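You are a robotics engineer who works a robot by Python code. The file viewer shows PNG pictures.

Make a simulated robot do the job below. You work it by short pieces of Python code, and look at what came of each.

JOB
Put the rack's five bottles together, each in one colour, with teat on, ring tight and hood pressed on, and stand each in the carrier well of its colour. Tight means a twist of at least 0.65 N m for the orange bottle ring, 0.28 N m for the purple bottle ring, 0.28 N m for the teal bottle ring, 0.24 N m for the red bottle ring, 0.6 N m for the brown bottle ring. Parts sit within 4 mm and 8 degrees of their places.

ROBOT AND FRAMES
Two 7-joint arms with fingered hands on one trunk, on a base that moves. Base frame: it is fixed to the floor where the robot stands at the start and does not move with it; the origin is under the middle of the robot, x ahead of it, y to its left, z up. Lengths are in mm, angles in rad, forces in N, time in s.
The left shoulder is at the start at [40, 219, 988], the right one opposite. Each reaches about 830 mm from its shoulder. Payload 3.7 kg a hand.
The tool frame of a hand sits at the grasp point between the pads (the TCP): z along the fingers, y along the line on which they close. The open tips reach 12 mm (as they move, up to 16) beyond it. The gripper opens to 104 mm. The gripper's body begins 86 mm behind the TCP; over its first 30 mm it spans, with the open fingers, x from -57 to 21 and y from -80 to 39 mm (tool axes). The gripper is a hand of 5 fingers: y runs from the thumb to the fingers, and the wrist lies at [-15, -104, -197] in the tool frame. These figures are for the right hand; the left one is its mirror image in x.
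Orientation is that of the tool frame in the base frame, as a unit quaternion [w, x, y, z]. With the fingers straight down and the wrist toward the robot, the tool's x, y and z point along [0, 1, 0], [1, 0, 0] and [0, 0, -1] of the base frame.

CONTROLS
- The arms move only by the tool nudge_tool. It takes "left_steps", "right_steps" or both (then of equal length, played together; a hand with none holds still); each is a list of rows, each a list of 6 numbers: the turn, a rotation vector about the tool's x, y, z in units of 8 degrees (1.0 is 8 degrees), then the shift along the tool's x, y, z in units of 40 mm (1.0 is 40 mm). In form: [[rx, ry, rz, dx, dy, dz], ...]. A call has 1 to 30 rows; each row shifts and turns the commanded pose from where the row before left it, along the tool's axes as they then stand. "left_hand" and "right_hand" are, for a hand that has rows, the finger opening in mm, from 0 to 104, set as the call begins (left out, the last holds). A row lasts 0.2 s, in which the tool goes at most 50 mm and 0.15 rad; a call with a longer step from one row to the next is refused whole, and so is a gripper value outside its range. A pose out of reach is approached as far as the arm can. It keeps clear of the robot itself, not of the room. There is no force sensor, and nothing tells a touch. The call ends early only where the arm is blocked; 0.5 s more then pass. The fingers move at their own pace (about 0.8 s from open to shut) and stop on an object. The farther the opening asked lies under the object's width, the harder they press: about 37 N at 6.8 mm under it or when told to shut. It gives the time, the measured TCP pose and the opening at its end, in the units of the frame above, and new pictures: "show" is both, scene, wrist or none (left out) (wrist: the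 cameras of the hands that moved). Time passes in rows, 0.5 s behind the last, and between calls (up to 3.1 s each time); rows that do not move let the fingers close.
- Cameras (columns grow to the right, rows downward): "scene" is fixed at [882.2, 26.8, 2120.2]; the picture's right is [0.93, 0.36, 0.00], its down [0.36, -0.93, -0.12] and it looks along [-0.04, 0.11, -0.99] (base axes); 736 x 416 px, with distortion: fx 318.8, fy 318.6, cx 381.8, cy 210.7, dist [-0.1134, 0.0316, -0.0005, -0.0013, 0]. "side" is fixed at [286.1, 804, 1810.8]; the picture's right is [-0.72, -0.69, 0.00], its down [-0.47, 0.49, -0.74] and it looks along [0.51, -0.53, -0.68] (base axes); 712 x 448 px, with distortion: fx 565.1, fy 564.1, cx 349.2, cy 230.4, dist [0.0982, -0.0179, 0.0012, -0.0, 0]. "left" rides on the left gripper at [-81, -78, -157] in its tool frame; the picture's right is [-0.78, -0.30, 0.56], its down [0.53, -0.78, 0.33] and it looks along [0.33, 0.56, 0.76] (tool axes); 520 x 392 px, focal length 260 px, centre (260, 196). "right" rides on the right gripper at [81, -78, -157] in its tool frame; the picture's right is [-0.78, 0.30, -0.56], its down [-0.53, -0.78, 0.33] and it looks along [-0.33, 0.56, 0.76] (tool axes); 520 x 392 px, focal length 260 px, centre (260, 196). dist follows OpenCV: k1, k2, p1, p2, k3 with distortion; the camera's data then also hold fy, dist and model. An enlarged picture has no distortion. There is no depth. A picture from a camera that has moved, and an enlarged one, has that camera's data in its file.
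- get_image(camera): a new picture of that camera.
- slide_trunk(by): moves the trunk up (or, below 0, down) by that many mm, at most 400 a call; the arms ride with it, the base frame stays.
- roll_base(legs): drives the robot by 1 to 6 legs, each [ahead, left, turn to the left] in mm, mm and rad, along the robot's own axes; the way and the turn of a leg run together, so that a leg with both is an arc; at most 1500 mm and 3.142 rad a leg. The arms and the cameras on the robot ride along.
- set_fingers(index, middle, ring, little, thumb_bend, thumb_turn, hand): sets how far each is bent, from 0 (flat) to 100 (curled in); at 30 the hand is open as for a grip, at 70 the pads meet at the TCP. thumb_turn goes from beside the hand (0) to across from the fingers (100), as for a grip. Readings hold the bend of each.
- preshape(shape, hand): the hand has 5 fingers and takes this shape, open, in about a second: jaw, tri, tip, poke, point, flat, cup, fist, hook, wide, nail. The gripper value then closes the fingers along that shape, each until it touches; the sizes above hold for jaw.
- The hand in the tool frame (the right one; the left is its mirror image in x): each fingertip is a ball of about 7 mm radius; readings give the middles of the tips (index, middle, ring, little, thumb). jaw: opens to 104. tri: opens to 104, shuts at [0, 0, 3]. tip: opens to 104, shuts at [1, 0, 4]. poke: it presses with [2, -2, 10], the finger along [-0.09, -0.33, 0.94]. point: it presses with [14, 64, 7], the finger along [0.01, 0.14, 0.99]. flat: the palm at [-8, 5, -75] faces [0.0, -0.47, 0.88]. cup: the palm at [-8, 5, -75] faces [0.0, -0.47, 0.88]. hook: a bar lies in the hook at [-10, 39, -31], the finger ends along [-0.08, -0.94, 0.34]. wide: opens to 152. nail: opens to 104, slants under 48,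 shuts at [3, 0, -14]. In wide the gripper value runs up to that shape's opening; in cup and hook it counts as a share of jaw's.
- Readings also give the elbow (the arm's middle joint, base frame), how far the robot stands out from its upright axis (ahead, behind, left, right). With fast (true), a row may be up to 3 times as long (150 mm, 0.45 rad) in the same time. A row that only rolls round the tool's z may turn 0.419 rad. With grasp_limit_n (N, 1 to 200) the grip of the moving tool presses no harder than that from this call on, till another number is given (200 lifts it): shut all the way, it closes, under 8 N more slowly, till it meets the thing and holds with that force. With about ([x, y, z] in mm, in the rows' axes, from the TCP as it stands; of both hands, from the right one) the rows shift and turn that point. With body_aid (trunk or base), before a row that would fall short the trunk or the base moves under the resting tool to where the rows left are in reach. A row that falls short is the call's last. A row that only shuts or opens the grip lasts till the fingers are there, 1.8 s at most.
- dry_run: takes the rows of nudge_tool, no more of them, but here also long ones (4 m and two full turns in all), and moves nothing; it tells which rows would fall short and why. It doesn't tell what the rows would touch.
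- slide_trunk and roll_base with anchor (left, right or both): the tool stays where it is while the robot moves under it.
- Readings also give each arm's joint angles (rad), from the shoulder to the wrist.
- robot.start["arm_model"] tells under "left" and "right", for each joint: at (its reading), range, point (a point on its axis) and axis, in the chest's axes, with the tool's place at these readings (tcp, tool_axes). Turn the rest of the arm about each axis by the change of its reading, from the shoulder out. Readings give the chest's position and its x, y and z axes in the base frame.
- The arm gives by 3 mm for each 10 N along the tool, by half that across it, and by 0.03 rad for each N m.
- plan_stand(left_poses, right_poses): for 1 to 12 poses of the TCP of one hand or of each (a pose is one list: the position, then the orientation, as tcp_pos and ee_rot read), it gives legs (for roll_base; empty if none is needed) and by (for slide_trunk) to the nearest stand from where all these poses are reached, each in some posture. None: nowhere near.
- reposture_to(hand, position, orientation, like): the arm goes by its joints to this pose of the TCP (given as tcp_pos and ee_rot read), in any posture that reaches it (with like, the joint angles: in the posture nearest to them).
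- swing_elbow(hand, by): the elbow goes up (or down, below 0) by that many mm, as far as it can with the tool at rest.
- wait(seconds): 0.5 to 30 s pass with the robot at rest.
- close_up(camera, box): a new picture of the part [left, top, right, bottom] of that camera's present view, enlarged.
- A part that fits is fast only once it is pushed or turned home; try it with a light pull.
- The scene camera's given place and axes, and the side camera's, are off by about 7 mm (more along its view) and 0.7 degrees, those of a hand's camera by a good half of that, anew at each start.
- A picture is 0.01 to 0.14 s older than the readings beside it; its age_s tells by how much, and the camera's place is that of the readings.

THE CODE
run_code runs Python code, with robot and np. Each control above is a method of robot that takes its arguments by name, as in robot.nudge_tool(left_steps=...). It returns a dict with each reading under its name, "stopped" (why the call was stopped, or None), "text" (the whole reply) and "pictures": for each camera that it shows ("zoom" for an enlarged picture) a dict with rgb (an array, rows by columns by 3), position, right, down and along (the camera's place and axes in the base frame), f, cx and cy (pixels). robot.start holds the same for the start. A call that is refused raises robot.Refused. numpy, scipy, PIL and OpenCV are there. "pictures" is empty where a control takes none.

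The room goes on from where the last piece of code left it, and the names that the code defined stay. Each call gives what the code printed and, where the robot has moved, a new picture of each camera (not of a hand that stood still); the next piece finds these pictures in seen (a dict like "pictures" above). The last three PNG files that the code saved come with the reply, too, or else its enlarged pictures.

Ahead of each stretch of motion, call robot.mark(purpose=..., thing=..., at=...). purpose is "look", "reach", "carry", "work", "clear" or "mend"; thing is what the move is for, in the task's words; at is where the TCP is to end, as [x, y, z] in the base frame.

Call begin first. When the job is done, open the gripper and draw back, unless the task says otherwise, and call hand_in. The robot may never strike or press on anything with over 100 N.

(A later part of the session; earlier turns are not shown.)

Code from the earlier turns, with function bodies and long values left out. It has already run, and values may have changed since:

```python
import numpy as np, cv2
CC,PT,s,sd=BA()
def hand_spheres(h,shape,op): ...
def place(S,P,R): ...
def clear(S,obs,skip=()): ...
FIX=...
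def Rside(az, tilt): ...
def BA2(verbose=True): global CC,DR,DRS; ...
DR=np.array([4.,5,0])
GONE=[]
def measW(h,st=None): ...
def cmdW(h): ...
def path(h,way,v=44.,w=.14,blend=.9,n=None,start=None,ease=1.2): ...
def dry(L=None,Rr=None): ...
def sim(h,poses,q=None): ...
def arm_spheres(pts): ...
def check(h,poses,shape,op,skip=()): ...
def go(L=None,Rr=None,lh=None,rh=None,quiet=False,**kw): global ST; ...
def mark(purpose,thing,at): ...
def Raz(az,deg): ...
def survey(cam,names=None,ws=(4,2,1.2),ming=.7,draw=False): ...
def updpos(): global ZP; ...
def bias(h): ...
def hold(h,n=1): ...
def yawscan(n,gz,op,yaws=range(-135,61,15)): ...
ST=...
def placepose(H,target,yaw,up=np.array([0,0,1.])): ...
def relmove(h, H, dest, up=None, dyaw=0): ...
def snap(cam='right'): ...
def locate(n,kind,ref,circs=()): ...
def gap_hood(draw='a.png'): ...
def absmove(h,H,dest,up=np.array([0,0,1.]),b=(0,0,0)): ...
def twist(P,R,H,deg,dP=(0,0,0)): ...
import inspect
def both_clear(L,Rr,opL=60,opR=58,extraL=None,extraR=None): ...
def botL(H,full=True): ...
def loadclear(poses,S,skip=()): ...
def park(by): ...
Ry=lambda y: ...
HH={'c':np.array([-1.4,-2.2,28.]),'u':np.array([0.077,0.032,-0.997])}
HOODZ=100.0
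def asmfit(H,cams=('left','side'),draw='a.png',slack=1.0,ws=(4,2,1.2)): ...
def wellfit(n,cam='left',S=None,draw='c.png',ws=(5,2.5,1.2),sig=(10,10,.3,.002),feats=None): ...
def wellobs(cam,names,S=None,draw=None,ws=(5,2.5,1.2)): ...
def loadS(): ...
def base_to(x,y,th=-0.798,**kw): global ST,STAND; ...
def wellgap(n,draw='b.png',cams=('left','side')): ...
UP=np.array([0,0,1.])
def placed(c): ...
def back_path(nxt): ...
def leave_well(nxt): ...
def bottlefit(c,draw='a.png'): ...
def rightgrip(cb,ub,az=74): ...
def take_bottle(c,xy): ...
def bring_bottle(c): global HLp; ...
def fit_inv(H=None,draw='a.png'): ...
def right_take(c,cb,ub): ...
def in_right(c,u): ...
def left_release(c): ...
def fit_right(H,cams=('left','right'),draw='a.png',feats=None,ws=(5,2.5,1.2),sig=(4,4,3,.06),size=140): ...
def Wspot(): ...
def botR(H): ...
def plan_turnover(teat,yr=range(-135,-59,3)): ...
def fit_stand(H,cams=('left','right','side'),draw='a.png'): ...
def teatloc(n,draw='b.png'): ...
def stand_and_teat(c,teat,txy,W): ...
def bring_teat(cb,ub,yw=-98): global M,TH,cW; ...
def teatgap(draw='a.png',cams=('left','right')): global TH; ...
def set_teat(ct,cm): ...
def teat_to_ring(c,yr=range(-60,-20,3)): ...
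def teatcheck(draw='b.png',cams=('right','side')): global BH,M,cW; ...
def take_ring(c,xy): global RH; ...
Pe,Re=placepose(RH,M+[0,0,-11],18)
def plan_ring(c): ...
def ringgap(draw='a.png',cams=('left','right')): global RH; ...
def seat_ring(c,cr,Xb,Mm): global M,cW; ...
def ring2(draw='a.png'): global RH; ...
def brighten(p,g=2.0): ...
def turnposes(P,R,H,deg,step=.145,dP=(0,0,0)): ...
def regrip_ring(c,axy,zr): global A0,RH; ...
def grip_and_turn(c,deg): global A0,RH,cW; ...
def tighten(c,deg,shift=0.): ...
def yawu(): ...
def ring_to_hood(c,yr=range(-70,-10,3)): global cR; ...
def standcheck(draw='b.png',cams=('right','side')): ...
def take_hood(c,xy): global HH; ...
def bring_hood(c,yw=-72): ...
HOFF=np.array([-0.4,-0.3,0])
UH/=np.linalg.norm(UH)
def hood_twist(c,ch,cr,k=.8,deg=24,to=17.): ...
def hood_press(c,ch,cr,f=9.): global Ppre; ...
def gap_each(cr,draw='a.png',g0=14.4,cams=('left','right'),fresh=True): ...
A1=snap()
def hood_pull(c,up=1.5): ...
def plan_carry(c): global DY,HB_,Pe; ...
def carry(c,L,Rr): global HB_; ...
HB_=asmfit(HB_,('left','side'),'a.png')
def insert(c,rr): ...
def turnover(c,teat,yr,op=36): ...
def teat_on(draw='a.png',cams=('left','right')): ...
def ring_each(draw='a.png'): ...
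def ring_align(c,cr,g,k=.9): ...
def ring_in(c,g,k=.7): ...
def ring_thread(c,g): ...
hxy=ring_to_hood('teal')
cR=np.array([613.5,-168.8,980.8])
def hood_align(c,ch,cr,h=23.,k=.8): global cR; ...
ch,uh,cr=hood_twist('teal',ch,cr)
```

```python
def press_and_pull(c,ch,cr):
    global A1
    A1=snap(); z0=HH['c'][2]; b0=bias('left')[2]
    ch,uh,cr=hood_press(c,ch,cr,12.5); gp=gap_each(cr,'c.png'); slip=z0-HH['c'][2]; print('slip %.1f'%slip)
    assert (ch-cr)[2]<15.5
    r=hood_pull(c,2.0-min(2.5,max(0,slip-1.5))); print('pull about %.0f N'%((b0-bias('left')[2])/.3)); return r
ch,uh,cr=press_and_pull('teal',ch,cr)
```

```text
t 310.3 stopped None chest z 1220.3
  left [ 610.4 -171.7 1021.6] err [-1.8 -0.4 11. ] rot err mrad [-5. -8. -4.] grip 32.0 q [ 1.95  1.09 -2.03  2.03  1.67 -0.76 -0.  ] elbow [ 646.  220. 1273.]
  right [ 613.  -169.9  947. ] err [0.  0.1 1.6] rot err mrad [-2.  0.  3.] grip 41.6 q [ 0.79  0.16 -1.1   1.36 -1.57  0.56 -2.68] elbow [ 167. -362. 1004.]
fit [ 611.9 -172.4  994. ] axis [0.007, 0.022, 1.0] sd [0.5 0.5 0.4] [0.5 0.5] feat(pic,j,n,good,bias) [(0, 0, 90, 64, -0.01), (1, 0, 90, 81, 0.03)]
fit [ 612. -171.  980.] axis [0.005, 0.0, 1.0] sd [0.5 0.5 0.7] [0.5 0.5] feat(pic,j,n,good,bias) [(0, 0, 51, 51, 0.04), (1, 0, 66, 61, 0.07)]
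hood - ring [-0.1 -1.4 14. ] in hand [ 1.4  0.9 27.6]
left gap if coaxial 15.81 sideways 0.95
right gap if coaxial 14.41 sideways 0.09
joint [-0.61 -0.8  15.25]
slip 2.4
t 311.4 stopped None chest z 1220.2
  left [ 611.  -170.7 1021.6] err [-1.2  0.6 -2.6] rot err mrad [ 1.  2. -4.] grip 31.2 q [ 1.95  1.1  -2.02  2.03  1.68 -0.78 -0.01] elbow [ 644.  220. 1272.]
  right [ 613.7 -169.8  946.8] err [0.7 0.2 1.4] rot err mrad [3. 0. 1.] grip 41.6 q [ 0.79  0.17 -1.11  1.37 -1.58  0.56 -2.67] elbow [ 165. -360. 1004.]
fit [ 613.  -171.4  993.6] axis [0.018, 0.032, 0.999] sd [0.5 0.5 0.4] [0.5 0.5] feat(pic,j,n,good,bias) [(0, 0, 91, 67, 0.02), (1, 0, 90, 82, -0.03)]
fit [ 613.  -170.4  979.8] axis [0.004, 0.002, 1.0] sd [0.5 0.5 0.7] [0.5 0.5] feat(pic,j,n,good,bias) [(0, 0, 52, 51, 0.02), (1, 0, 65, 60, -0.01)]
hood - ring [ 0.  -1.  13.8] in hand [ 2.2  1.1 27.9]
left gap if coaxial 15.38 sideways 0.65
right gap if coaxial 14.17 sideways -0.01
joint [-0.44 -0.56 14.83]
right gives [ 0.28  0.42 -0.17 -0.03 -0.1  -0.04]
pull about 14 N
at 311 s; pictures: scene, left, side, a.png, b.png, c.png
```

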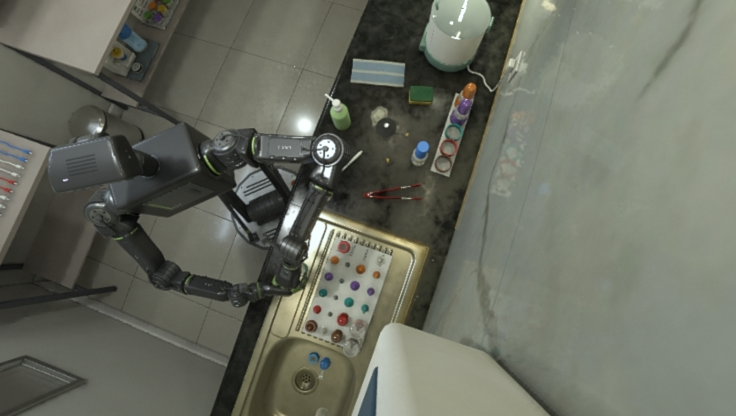

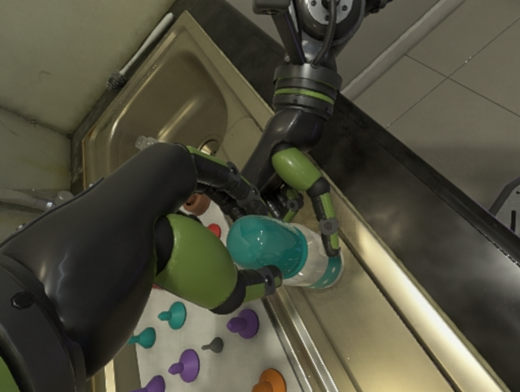

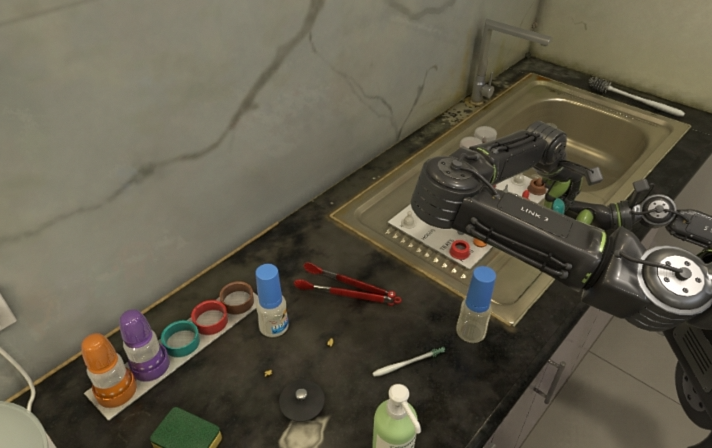

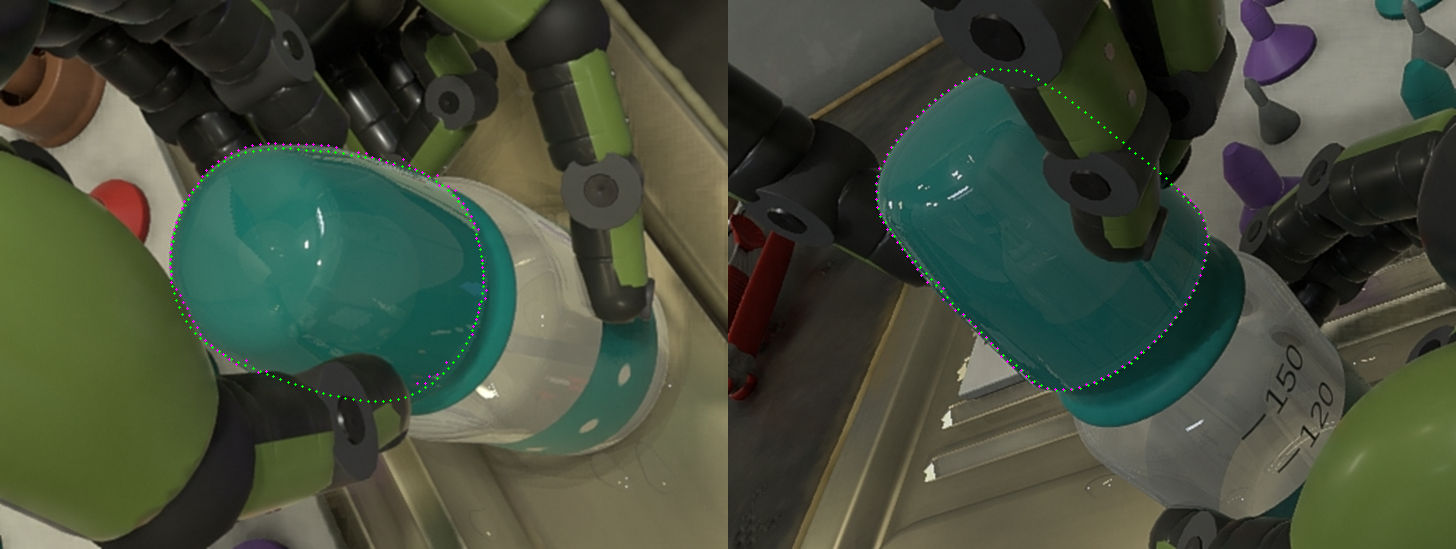

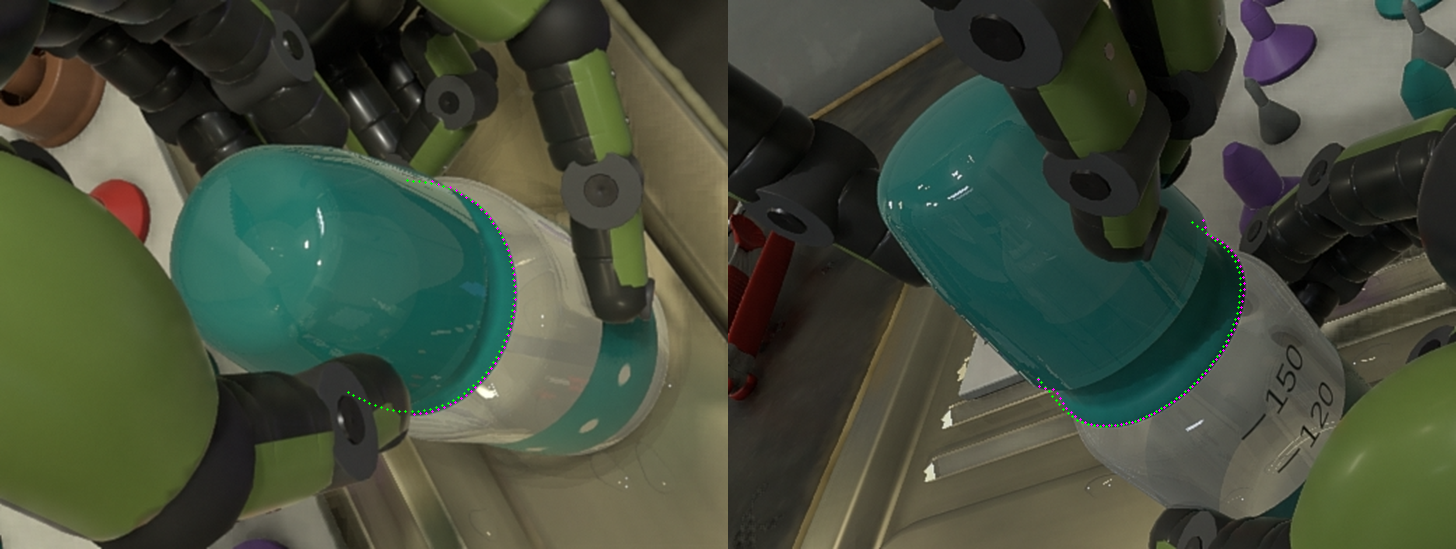

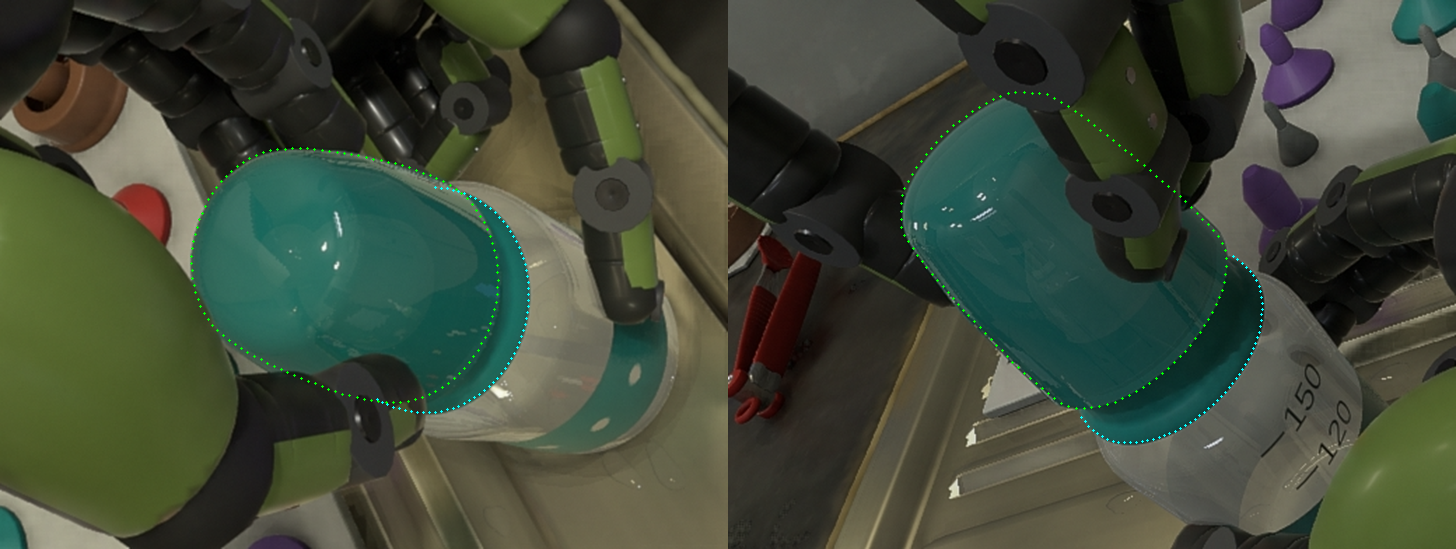

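```python
L,Rr=plan_carry('teal')
```

```text
left 27 rows; clear (46.0, 'blueA', 26) over top 107 arm 94.8 ik err 0.001 margin 0.48 q [ 2.27  1.51 -2.    0.68  1.31 -1.17  0.12] elbow [ 594.  329. 1237.]
right 28 rows; clear (47.0, 'rpeg_teal', 0) over top 9 arm 395.1 ik err 0.001 margin 0.31 q [ 0.82  0.62 -1.08  1.74 -0.29  0.88 -0.35] elbow [  55. -441. 1045.]
between hands min 5 at 0 [5, 5, 9, 12, 20, 27, 35, 49, 77, 114, 155, 198]
load clear (30.4, 'rpeg_orange') at 10
dry: every row is in reach
0 right (323.6, 'blueB') left (39.2, 'blueA') arm (95.0, 'soap')
52 right (274.9, 'blueB') left (39.7, 'blueA') arm (79.4, 'soap')
104 right (227.5, 'blueB') left (64.4, 'blueA') arm (75.8, 'soap')
156 right (182.2, 'blueB') left (30.6, 'placed_purple') arm (79.1, 'soap')
at 311 s; pictures: scene, side
```

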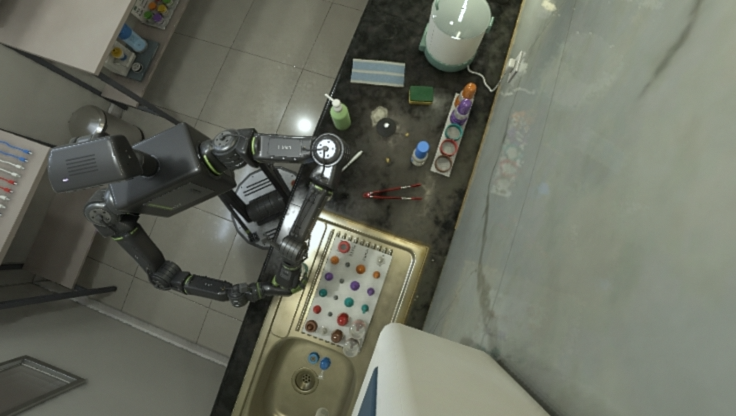

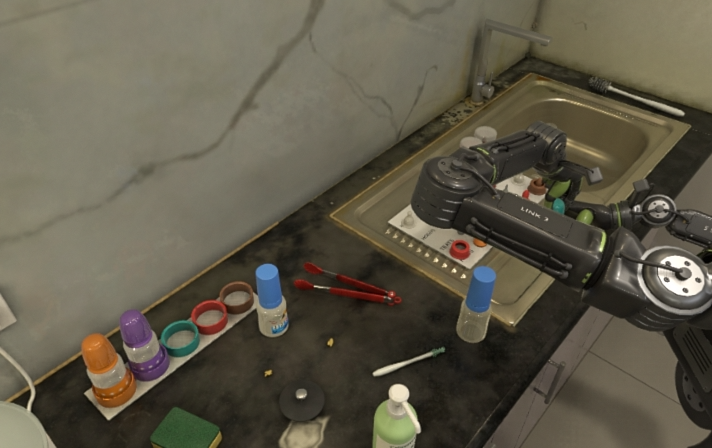

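```python
import linecache
def redef(f,*pairs):
    src=SRC.get(f.__name__) or inspect.getsource(f)
    for a,b in pairs:
        assert a in src,a; src=src.replace(a,b)
    SRC[f.__name__]=src; exec(src,globals())
SRC={}
SRC['plan_carry']='''def plan_carry(c):
    global HB_,Pe,DY
    FIX.pop('work',None); by=ST['robot x, y, heading'][1]
    u=HH['u']/np.linalg.norm(HH['u']); P,R=measW('left'); u=(u+R.T@UP)/2; u/=np.linalg.norm(u); HB_={'c':HH['c']-u*HOODZ,'u':u}
    P,R=cmdW('right'); z=R[:,2]; R0=Rside(74,20); Pa=P-z*72+[0,0,30]; Pp,Rp=park(by)
    way=[(P-z*45+[0,0,6],R,22),(Pa,Raz(47,20)@R0)]
    for a,t,up in ((55,.3,35),(90,.55,30),(135,.8,12)): way.append((Pa+(Pp-Pa)*t+[0,0,up],Raz(47,a)@R0))
    way.append((Pp,Rp)); Rr=hold('right',2)+path('right',way,w=.145)
    if c=='brown': Rr=hold('right',2)+path('right',[way[0],(P-z*95+[0,0,45],R)],v=25)
    w=PT['W'+c]; DY=w[1]-370-by; P,R=cmdW('left'); y0=yawu(); Ry=lambda y:placepose(HB_,[0,0,0],y)[1]
    Pe,Re=placepose(HB_,np.r_[w[:2]-[0,DY+18],962],10); s=by-136.7
    way=[(P+[0,0,55],R,18),(np.array([715,15+s,1105.]),Ry(y0+18)),(np.array([850,130+s,1105.]),Ry(y0*.5)),(np.array([962,270+s,1102.]),Ry(-20)),(np.array([984,385+s,1096.]),Ry(-2)),(Pe,Re)]
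    if c in ('red','brown'):
        way=[(P+[0,0,60],R,18),(np.array([655,40+s,1112.]),Ry(y0+15)),(np.array([760,215+s,1112.]),Ry(y0*.6)),(np.array([905,345+s,1104.]),Ry(-22)),(np.array([968,425+s,1096.]),Ry(-2)),(Pe,Re)]
    L=hold('left',3)+path('left',way,v=38,w=.125,blend=2)
    check('left',L,'tri',30); check('right',Rr,'tri',76); both_clear(L,Rr,30,76,botL(HB_)); loadclear(L,botL(HB_)); assert dry(L,Rr)
    q=sim('left',L)[-1][2]
    for dy in np.linspace(0,DY,5):
        print(round(dy),'right',clear(place(hand_spheres('right','tri',76),Rr[-1][0]+[0,dy,0],Rr[-1][1]),FIX),'left',clear(place(np.vstack([botL(HB_),hand_spheres('left','tri',30)]),Pe+[0,dy,0],Re),FIX),'arm',clear(arm_spheres(q+[0,dy,0]),FIX))
    return L,Rr
'''
exec(SRC['plan_carry'])
L,Rr=plan_carry('teal'); carry('teal',L,Rr)
wellobs('left',['Wred','Wbrown'],loadS(),ws=(8,4,2,1.2)); BA2(False); updpos(); print(DR)
HB_=asmfit(HB_,('left','side'),'a.png'); rr=wellgap('Wteal')
```

```text
left 27 rows; clear (51.4, 'blueA', 26) over top 107 arm 92.5 ik err 0.001 margin 0.48 q [ 2.27  1.52 -2.    0.74  1.29 -1.18  0.17] elbow [ 593.  331. 1236.]
right 28 rows; clear (47.0, 'rpeg_teal', 0) over top 9 arm 395.1 ik err 0.001 margin 0.31 q [ 0.82  0.62 -1.08  1.74 -0.29  0.88 -0.35] elbow [  55. -441. 1045.]
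between hands min 5 at 0 [5, 5, 9, 12, 20, 27, 35, 48, 75, 111, 151, 193]
load clear (30.0, 'rpeg_orange') at 10
dry: every row is in reach
0 right (323.6, 'blueB') left (43.3, 'blueA') arm (92.5, 'soap')
42 right (284.0, 'blueB') left (36.0, 'blueA') arm (79.1, 'soap')
84 right (245.1, 'blueB') left (46.7, 'blueA') arm (74.3, 'soap')
126 right (207.3, 'blueB') left (70.8, 'blueA') arm (74.5, 'soap')
169 right (171.3, 'blueB') left (30.6, 'placed_purple') arm (76.7, 'soap')
t 318.9 stopped None chest z 1219.9
  left [ 977.9  356.4 1093.8] err [-0.1 -0.4  3.8] rot err mrad [-2.  2. -6.] grip 30.6 q [ 2.17  1.51 -1.88  0.73  1.28 -1.18  0.16] elbow [ 589.  331. 1237.]
  right [ 490.1 -250.1 1109.9] err [ 0.1 -0.4 -0.1] rot err mrad [-3.  2.  1.] grip 77.9 q [ 0.82  0.62 -1.08  1.74 -0.29  0.88 -0.34] elbow [  49. -436. 1046.]
fit [976.6 355.4 966.2] axis [0.011, -0.002, 1.0] sd [0.7 0.7 0.6] [0.1 0.1] feat(pic,j,n,good,bias) [(0, 0, 22, 20, 0.04), (0, 1, 24, 19, -0.34), (0, 2, 22, 13, -0.19), (0, 3, 103, 86, 0.08), (0, 4, 22, 16, 0.3), (1, 0, 14, 13, -0.21), (1, 1, 32, 30, -0.2), (1, 2, 34, 23, -0.21), (1, 3, 87, 54, 0.21), (1, 4, 24, 17, 0.06)]
in hand [ -1.    3.8 127.5] [-0.002 -0.03  -1.   ] hood [-1.1  0.8 27.6]
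base [158.0, 180.3, -0.799]
t 321.0 stopped None chest z 1220.3
  left [ 976.   524.7 1091.9] err [ 0.1 -0.1 -0.1] rot err mrad [ 1.  3. -1.] grip 31.0 q [ 2.17  1.51 -1.88  0.73  1.28 -1.18  0.16] elbow [ 588.  502. 1238.]
  right [ 487.   -80.6 1110. ] err [-0.9  1.8  0.7] rot err mrad [-3.  3. -0.] grip 77.9 q [ 0.82  0.62 -1.08  1.74 -0.29  0.88 -0.34] elbow [  47. -269. 1045.]
left [('Wred', [-1.5, 1.5, -0.2]), ('Wbrown', [-1.4, 1.8, -0.3])]
[ 1.756 -3.659 -0.   ]
fit [974.7 521.4 965.5] axis [0.017, 0.012, 1.0] sd [0.7 0.7 0.6] [0.1 0.1] feat(pic,j,n,good,bias) [(0, 0, 23, 17, -0.2), (0, 1, 24, 8, -0.67), (0, 2, 22, 9, -0.41), (0, 3, 103, 83, 0.13), (0, 4, 18, 12, 0.41), (1, 0, 31, 30, -0.0), (1, 1, 31, 28, -0.24), (1, 2, 32, 20, -0.19), (1, 3, 82, 67, 0.27), (1, 4, 24, 20, -0.02)]
in hand [ -1.3   1.9 126.5] [ 0.011 -0.022 -1.   ] hood [-0.1 -0.4 26.5]
left bottle base [974.1 522.  965.6] well [978.3 545.5 931.9] bottle-well [ -4.3 -23.5  33.6]
side bottle base [974.6 521.2 965.5] well [978.7 545.  931.9] bottle-well [ -4.1 -23.8  33.6]
at 321 s; pictures: scene, right, left, side, a.png, b.png
```

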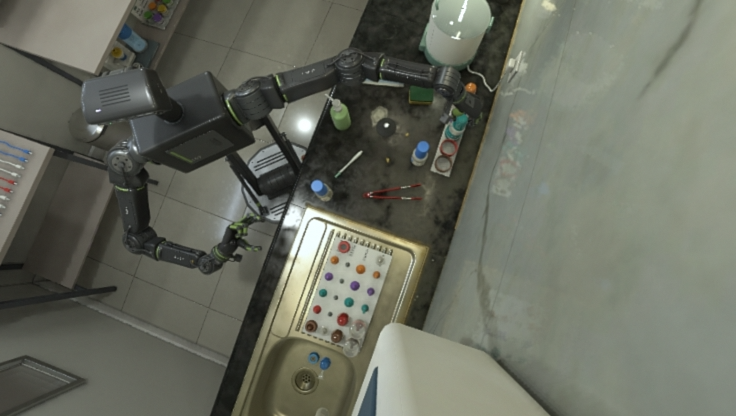

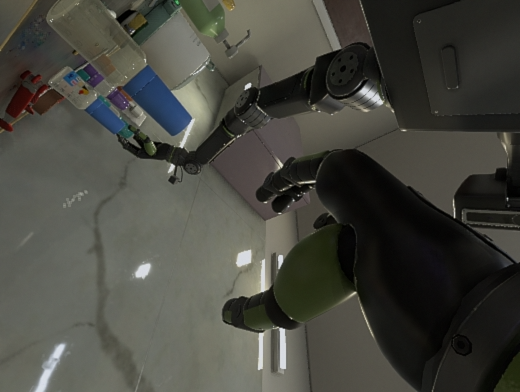

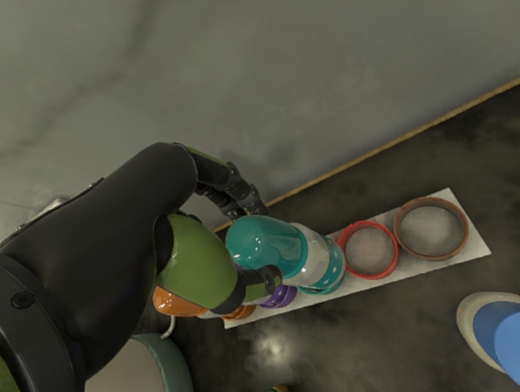

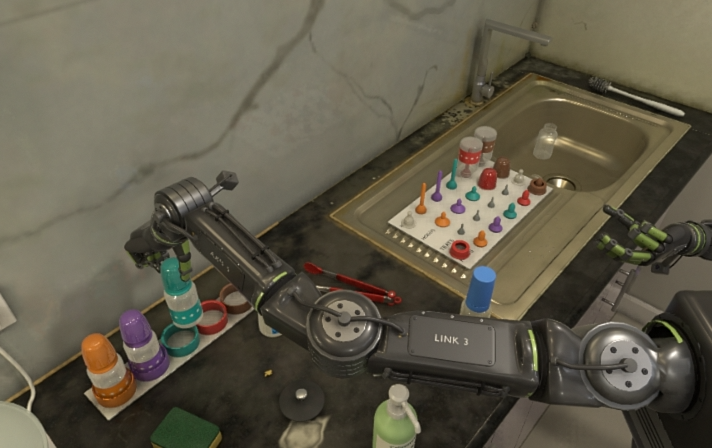

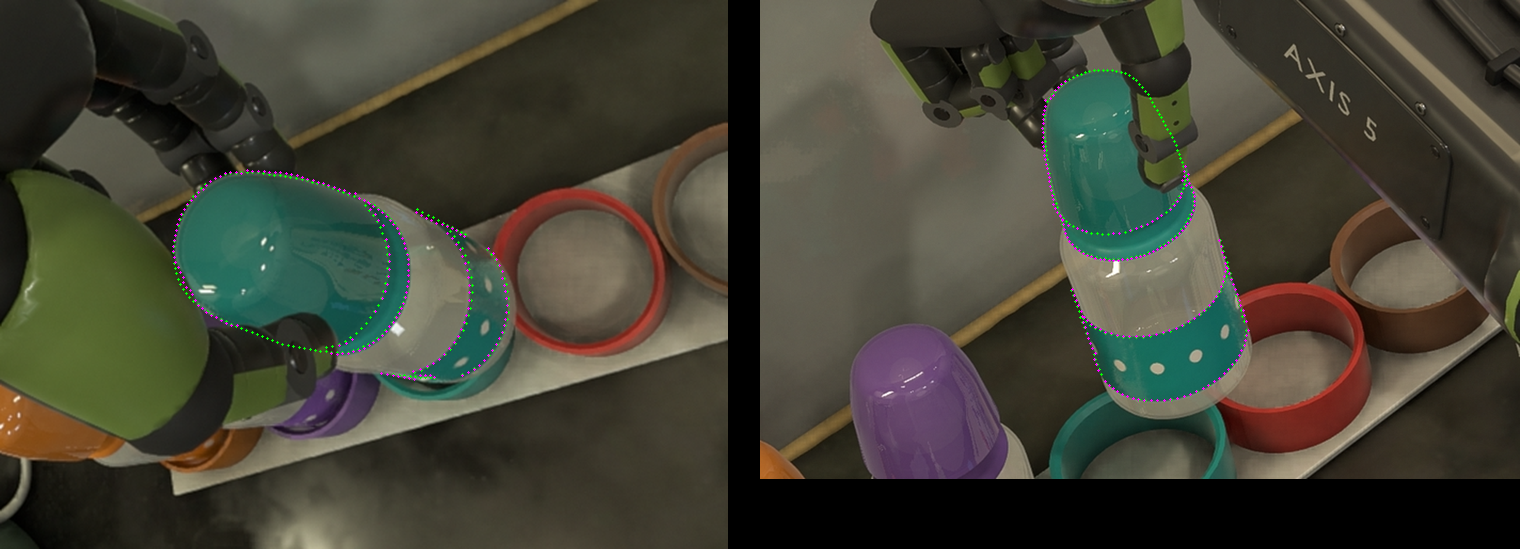

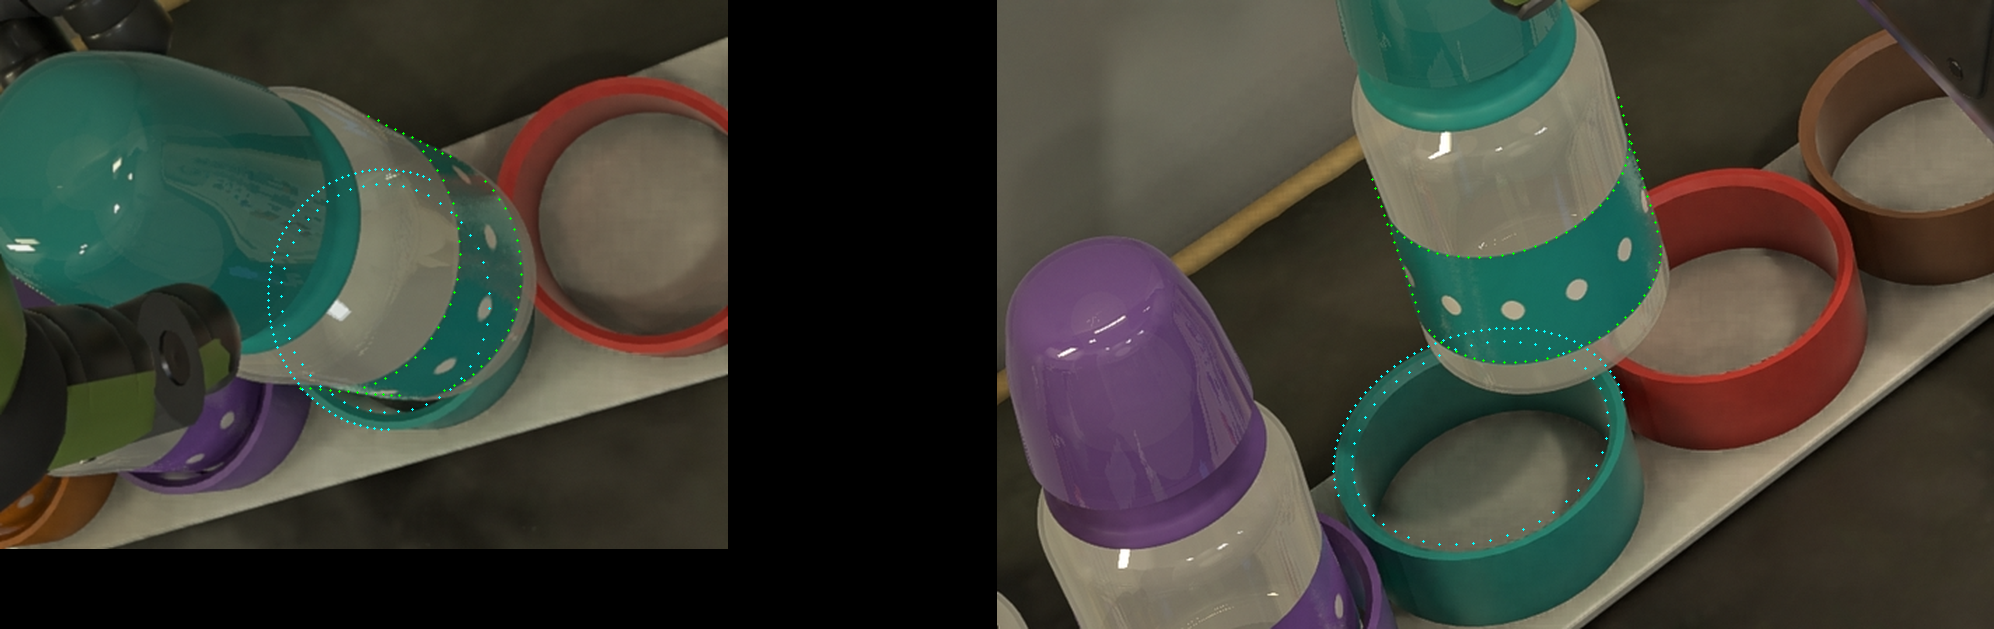

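```python
insert('teal',rr)
```

```text
left 9 rows; clear (16.1, 'placed_purple', 8) over top 116 arm 68.2 ik err 0.001 margin 0.58 q [ 2.04  1.56 -1.99  0.72  1.44 -0.99  0.15] elbow [ 587.  509. 1222.]
left 1 rows; clear (16.1, 'placed_purple', 0) over top 115 arm 68.2 ik err 0.000 margin 0.58 q [ 2.04  1.56 -1.98  0.72  1.44 -0.99  0.15] elbow [ 587.  509. 1222.]
load clear (13.1, 'placed_purple') at 5
dry: every row is in reach
t 323.6 stopped None chest z 1220.4
  left [ 979.5  544.6 1033.9] err [-0.1 -0.6  1.2] rot err mrad [-6.  0. -1.] grip 31.0 q [ 2.    1.55 -1.95  0.7   1.46 -0.99  0.12] elbow [ 583.  508. 1225.]
fit [979.3 543.  908.3] axis [-0.013, 0.015, 1.0] sd [0.7 0.7 0.6] [0.1 0.1] feat(pic,j,n,good,bias) [(0, 0, 23, 17, -0.01), (0, 1, 23, 11, -0.42), (0, 2, 22, 12, 0.22), (0, 3, 101, 70, 0.02), (0, 4, 19, 13, 0.19), (1, 0, 17, 8, -0.56), (1, 1, 31, 28, -0.16), (1, 2, 31, 20, -0.05), (1, 3, 73, 62, 0.21), (1, 4, 25, 22, -0.05)]
in hand [ -1.9   2.2 125.5] [ 0.02  -0.032 -0.999] hood [ 0.1 -1.  25.6]
at 324 s; pictures: scene, left, side, a.png
```

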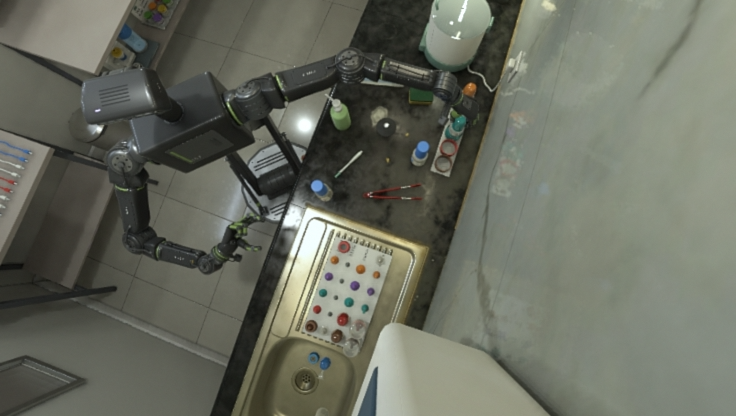

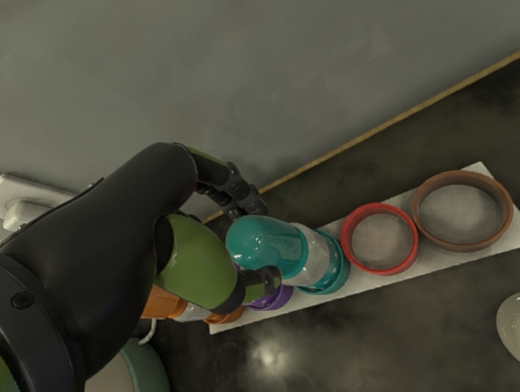

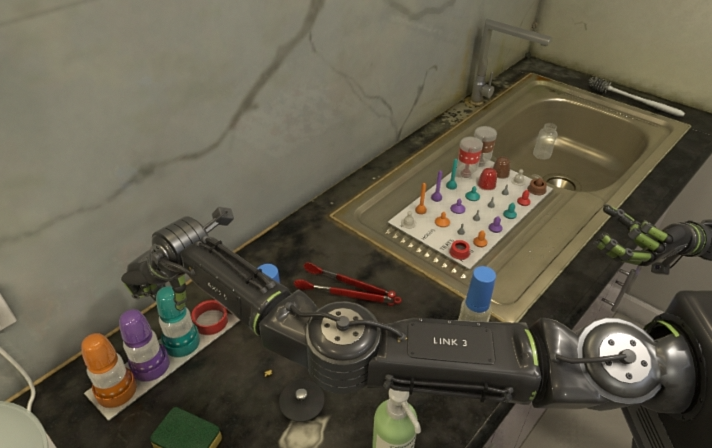

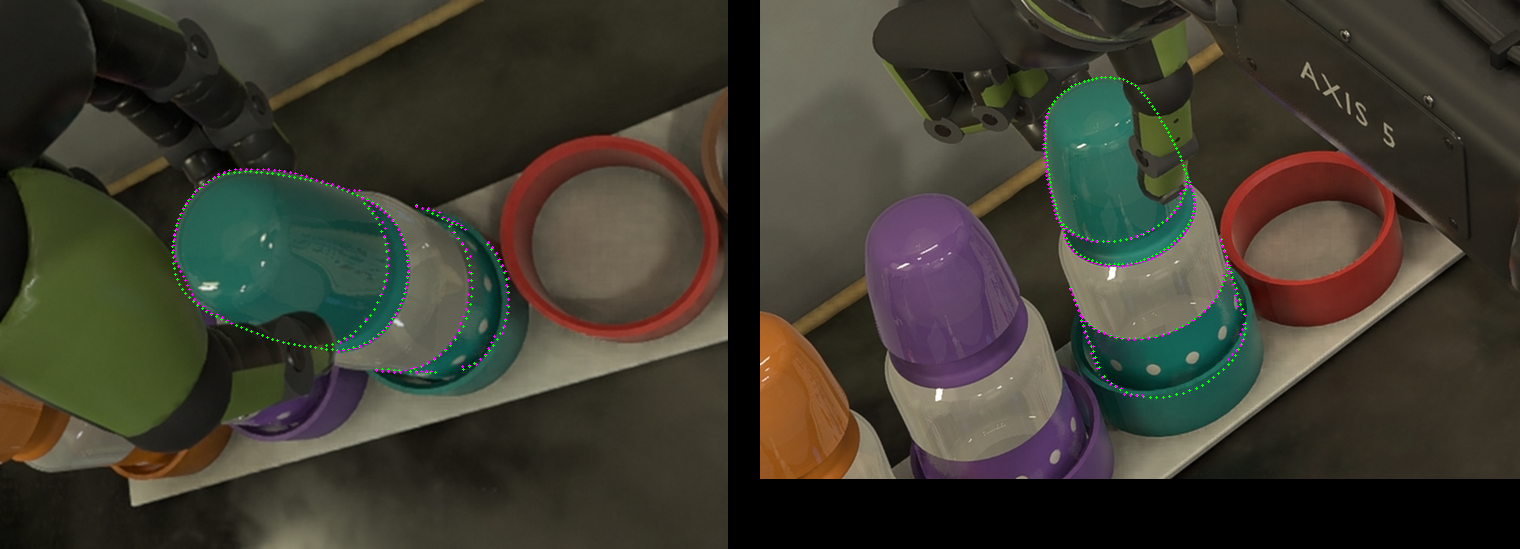

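```python
placed('teal')
redef(leave_well,("L=path('left',way,v=44,w=.12,blend=1.6); check('left',L,'tri',76)","L=path('left',way,v=44,w=.12,blend=1.6); check('left',L,'tri',76); assert min(clear(place(hand_spheres('left','tri',76),*p),FIX)[0] for p in L)>15"),("if P[1]>560:","if P[1]>500:"),("[962,430,1115.]","[966,400,1115.]"))
leave_well(('teal','red'))
survey('left',ws=(8,4,2,1.2),ming=.6); BA2(False); updpos(); print(DR)
cb,ub=bottlefit('red')
```

```text
left 16 rows; clear (30.3, 'placed_teal', 0) over top 138 arm 72.5 ik err 0.000 margin 0.65 q [ 1.8   0.75 -1.89  1.08  1.37 -0.99  0.74] elbow [ 658.  272. 1268.]
base [150.6, -59.2, -0.785]
t 332.7 stopped None chest z 1220.3
  left [ 895.2 -275.1 1055.4] err [ 1.  -0.5  0.6] rot err mrad [ 2.  2. -1.] grip 75.4 q [ 1.82  0.76 -1.94  1.09  1.4  -0.97  0.74] elbow [ 650.   45. 1274.]
  right [ 487.3 -317.8 1109.4] err [-0.  -0.5 -0.4] rot err mrad [1. 0. 2.] grip 77.9 q [ 0.82  0.62 -1.08  1.75 -0.29  0.87 -0.34] elbow [  47. -502. 1044.]
left [('Hred', 4.1, 1.2), ('Hbrown', 4.1, 1.3)]
[-2.4   -4.889 -0.   ]
fit [ 895.1 -281.5 1006.3] axis [0.043, 0.009, -0.999] sd [0.3 0.3 0.3] [0.3 0.3] feat(pic,j,n,good,bias) [(0, 0, 23, 23, 0.03), (0, 1, 23, 23, -0.01), (0, 2, 77, 72, 0.06)]
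vs map [-0.6  0.   0.5]
at 333 s; pictures: scene, right, left, side, a.png
```

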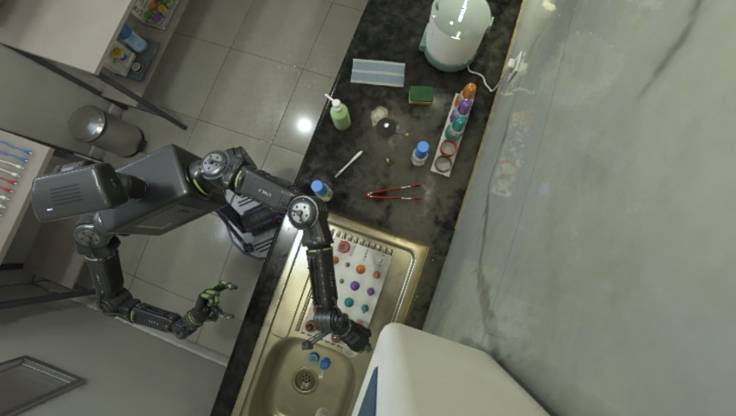

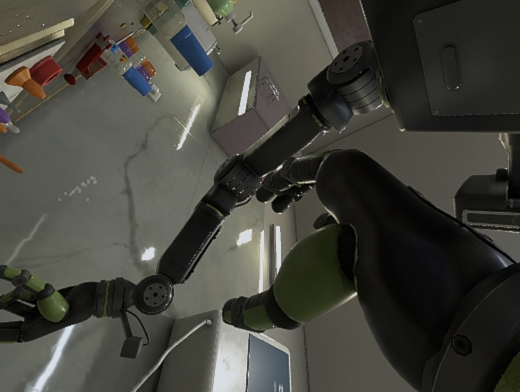

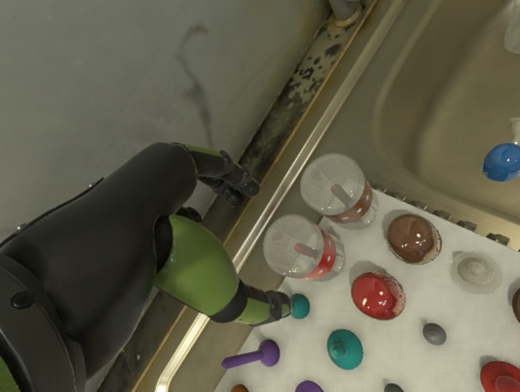

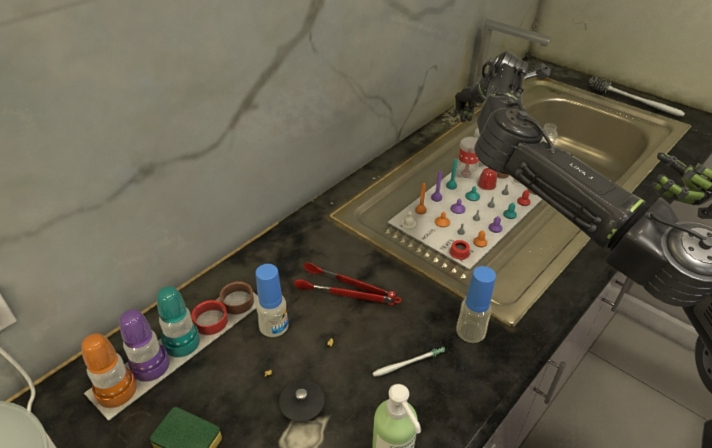

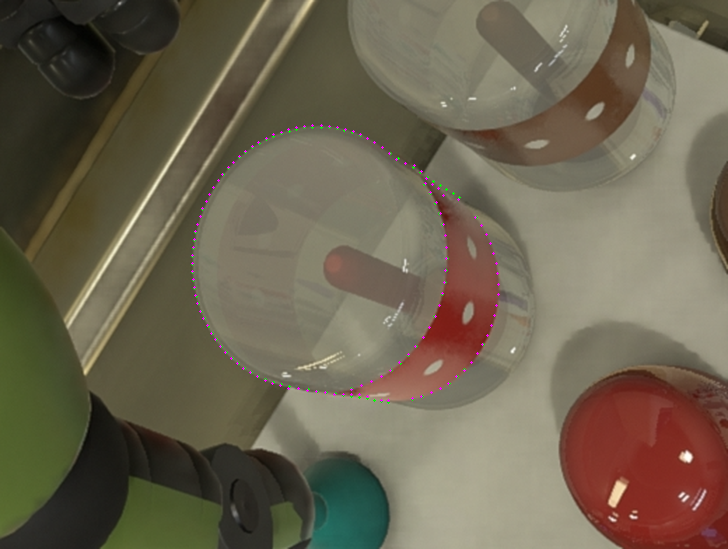

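```python
take_bottle('red',np.array([895.6,-281.5])); GONE.append('bottle_red')
assert 44<ST['left_grip_width']<53
bring_bottle('red'); cb,ub,BL=fit_inv()
```

```text
left 5 rows; clear (13.8, 'bottle_brown', 4) over top 80 arm 129.9 ik err 0.001 margin 0.60 q [ 1.71  0.72 -1.96  1.04  1.37 -0.86  0.78] elbow [ 653.   23. 1247.]
t 333.9 stopped None chest z 1219.5
  left [ 894.3 -279.   996.5] err [-0.6  2.1  0.5] rot err mrad [-3.  1.  0.] grip 75.4 q [ 1.7   0.73 -1.94  1.05  1.35 -0.87  0.78] elbow [ 650.   32. 1244.]
335.4 49.9 [[-9.5, 30.6, 4.4], [8.8, 30.0, 3.8], [0.1, -34.9, 3.5]]
left 17 rows; clear (12.3, 'bottle_brown', 0) over top 84 arm 128.4 ik err 0.000 margin 0.63 q [ 1.87  1.01 -1.64  1.75  2.01 -1.13 -0.41] elbow [ 647.  117. 1273.]
right 17 rows; clear (200.0, 'rpeg_brown', 16) over top 16 arm 536.7 ik err 0.000 margin 0.77 q [ 0.85  0.39 -1.14  1.5  -0.34  0.88 -0.39] elbow [ 117. -485. 1030.]
between hands min 52 at 16 [254, 257, 265, 276, 286, 278, 265, 253, 244, 227, 211, 182]
load clear (18.6, 'bottle_brown') at 0
dry: every row is in reach
t 339.3 stopped None chest z 1220.7
  left [ 624.5 -261.7 1124.2] err [-0.5  2.4 -0.8] rot err mrad [-1. -4. -1.] grip 45.9 q [ 1.87  1.02 -1.64  1.76  2.   -1.12 -0.42] elbow [ 646.  123. 1275.]
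  right [ 553.1 -290.9 1084.3] err [ 1.2 -0.2  0.3] rot err mrad [-1. -0.  3.] grip 89.5 q [ 0.85  0.39 -1.13  1.5  -0.34  0.88 -0.39] elbow [ 119. -480. 1032.]
fit [ 621.8 -262.7 1133. ] axis [0.049, 0.0, -0.999] sd [0.5 0.5 0.5] [0.4 0.3] feat(pic,j,n,good,bias) [(0, 0, 18, 3, 0.93), (0, 1, 24, 21, -0.09), (0, 2, 62, 46, -0.07), (1, 0, 15, 14, 0.09), (1, 1, 30, 23, -0.04), (1, 2, 45, 28, -0.12)]
in left [-2.2  1.9 -8.8] [ 0.042 -0.017  0.999]
at 339 s; pictures: scene, right, left, side, a.png
```

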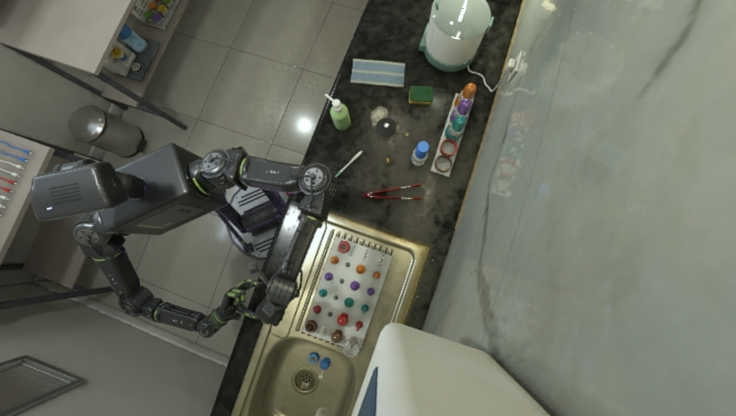

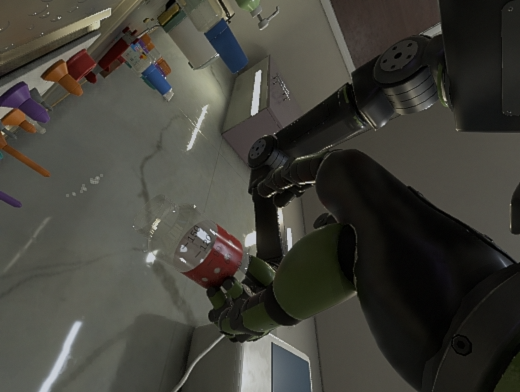

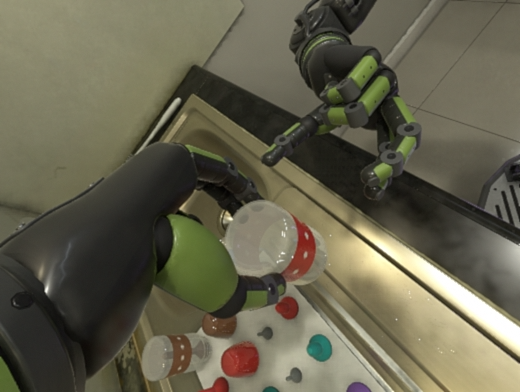

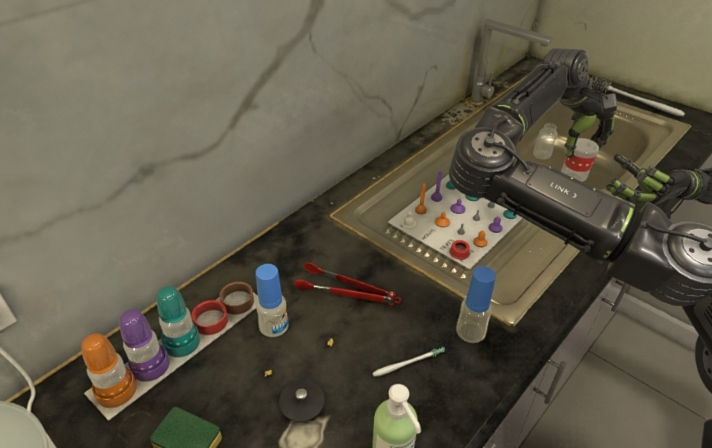

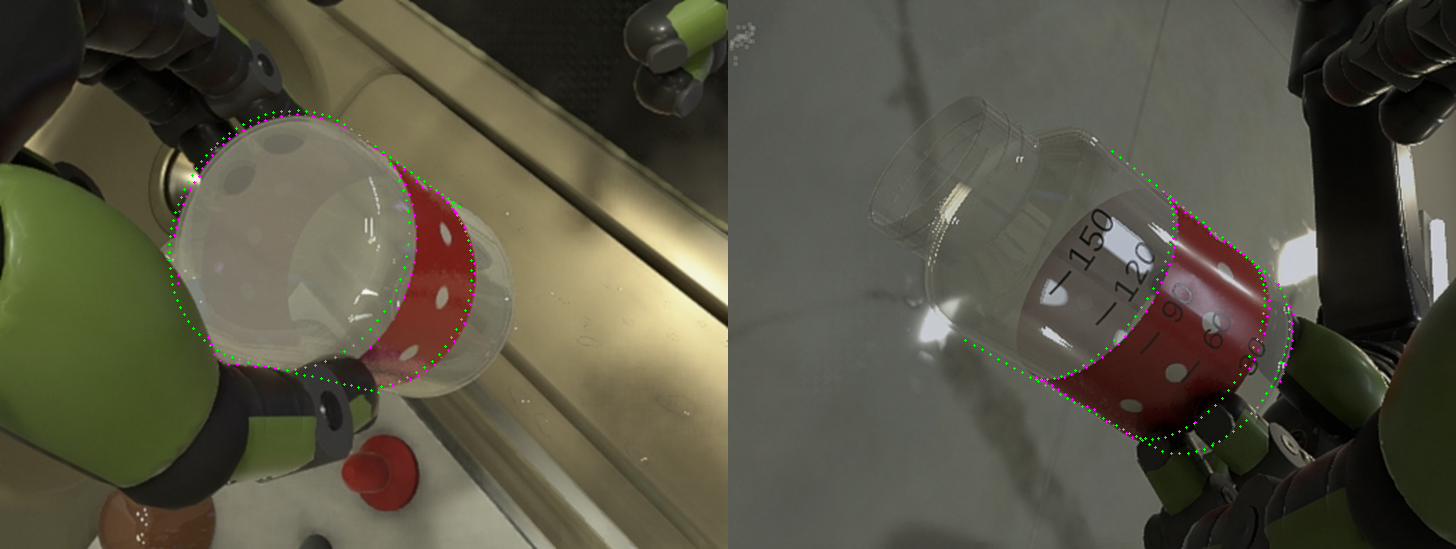

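```python
import inspect
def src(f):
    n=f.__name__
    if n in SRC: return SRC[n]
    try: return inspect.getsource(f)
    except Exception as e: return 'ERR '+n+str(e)
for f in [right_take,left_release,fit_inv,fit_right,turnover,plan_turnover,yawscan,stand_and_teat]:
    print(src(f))
print(cb,ub,BL)
```

```text
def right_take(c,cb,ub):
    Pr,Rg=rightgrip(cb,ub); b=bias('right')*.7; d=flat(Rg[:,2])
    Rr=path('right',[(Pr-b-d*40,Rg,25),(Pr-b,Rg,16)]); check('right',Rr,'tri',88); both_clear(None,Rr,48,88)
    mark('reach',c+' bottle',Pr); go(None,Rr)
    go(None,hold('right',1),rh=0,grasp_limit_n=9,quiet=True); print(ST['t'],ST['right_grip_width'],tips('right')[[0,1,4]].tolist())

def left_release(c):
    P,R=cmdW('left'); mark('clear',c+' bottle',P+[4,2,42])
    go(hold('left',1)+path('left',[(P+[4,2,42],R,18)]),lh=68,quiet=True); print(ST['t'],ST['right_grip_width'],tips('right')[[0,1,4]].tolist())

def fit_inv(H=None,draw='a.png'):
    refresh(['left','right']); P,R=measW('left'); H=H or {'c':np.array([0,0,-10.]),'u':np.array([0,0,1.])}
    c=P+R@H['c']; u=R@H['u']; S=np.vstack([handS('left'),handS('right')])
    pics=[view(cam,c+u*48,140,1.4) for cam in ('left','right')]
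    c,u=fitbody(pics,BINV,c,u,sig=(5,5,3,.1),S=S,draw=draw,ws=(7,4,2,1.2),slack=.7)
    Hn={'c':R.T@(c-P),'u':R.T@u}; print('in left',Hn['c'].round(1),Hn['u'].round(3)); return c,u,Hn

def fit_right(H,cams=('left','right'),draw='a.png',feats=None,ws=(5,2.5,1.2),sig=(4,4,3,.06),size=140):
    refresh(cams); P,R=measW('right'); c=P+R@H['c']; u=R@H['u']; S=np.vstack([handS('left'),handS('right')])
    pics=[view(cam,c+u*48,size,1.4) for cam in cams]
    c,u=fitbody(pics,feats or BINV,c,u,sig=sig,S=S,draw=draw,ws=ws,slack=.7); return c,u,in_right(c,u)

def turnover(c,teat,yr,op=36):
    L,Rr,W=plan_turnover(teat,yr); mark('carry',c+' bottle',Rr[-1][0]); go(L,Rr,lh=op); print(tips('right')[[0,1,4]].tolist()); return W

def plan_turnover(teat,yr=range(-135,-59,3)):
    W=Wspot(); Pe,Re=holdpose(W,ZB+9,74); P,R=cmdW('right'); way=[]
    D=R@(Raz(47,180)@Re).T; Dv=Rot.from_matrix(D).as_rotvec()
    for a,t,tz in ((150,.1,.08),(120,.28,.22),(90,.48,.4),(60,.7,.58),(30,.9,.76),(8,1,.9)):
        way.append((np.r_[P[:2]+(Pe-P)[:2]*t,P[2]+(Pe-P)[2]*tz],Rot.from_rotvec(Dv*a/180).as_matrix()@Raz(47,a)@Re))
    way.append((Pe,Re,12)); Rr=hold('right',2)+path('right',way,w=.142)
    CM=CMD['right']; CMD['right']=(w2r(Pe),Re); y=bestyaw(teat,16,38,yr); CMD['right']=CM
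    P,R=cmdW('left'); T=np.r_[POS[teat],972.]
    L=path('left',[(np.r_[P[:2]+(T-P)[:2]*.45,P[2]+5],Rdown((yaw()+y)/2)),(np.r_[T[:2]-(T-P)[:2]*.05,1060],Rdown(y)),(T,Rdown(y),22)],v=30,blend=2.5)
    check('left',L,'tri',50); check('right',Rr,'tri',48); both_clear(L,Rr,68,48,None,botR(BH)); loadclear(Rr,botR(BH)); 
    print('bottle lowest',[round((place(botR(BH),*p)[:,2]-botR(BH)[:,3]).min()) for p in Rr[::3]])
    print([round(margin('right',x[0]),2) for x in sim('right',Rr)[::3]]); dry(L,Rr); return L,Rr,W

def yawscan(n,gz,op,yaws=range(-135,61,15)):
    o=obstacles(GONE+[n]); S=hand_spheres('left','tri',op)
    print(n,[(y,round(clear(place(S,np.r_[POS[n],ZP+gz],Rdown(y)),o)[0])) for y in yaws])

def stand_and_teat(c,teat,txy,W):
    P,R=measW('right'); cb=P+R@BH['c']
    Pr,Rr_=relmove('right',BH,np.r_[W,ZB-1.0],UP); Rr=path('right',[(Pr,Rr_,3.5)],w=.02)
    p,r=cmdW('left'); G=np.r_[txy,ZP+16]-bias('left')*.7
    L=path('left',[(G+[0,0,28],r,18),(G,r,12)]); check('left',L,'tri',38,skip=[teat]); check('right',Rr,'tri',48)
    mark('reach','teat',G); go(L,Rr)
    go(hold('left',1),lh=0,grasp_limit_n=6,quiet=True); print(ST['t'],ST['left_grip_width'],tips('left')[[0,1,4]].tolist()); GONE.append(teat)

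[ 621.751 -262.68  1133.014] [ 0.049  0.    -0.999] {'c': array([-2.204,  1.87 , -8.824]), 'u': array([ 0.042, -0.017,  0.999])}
at 339 s; pictures: none, as the robot has not moved
```

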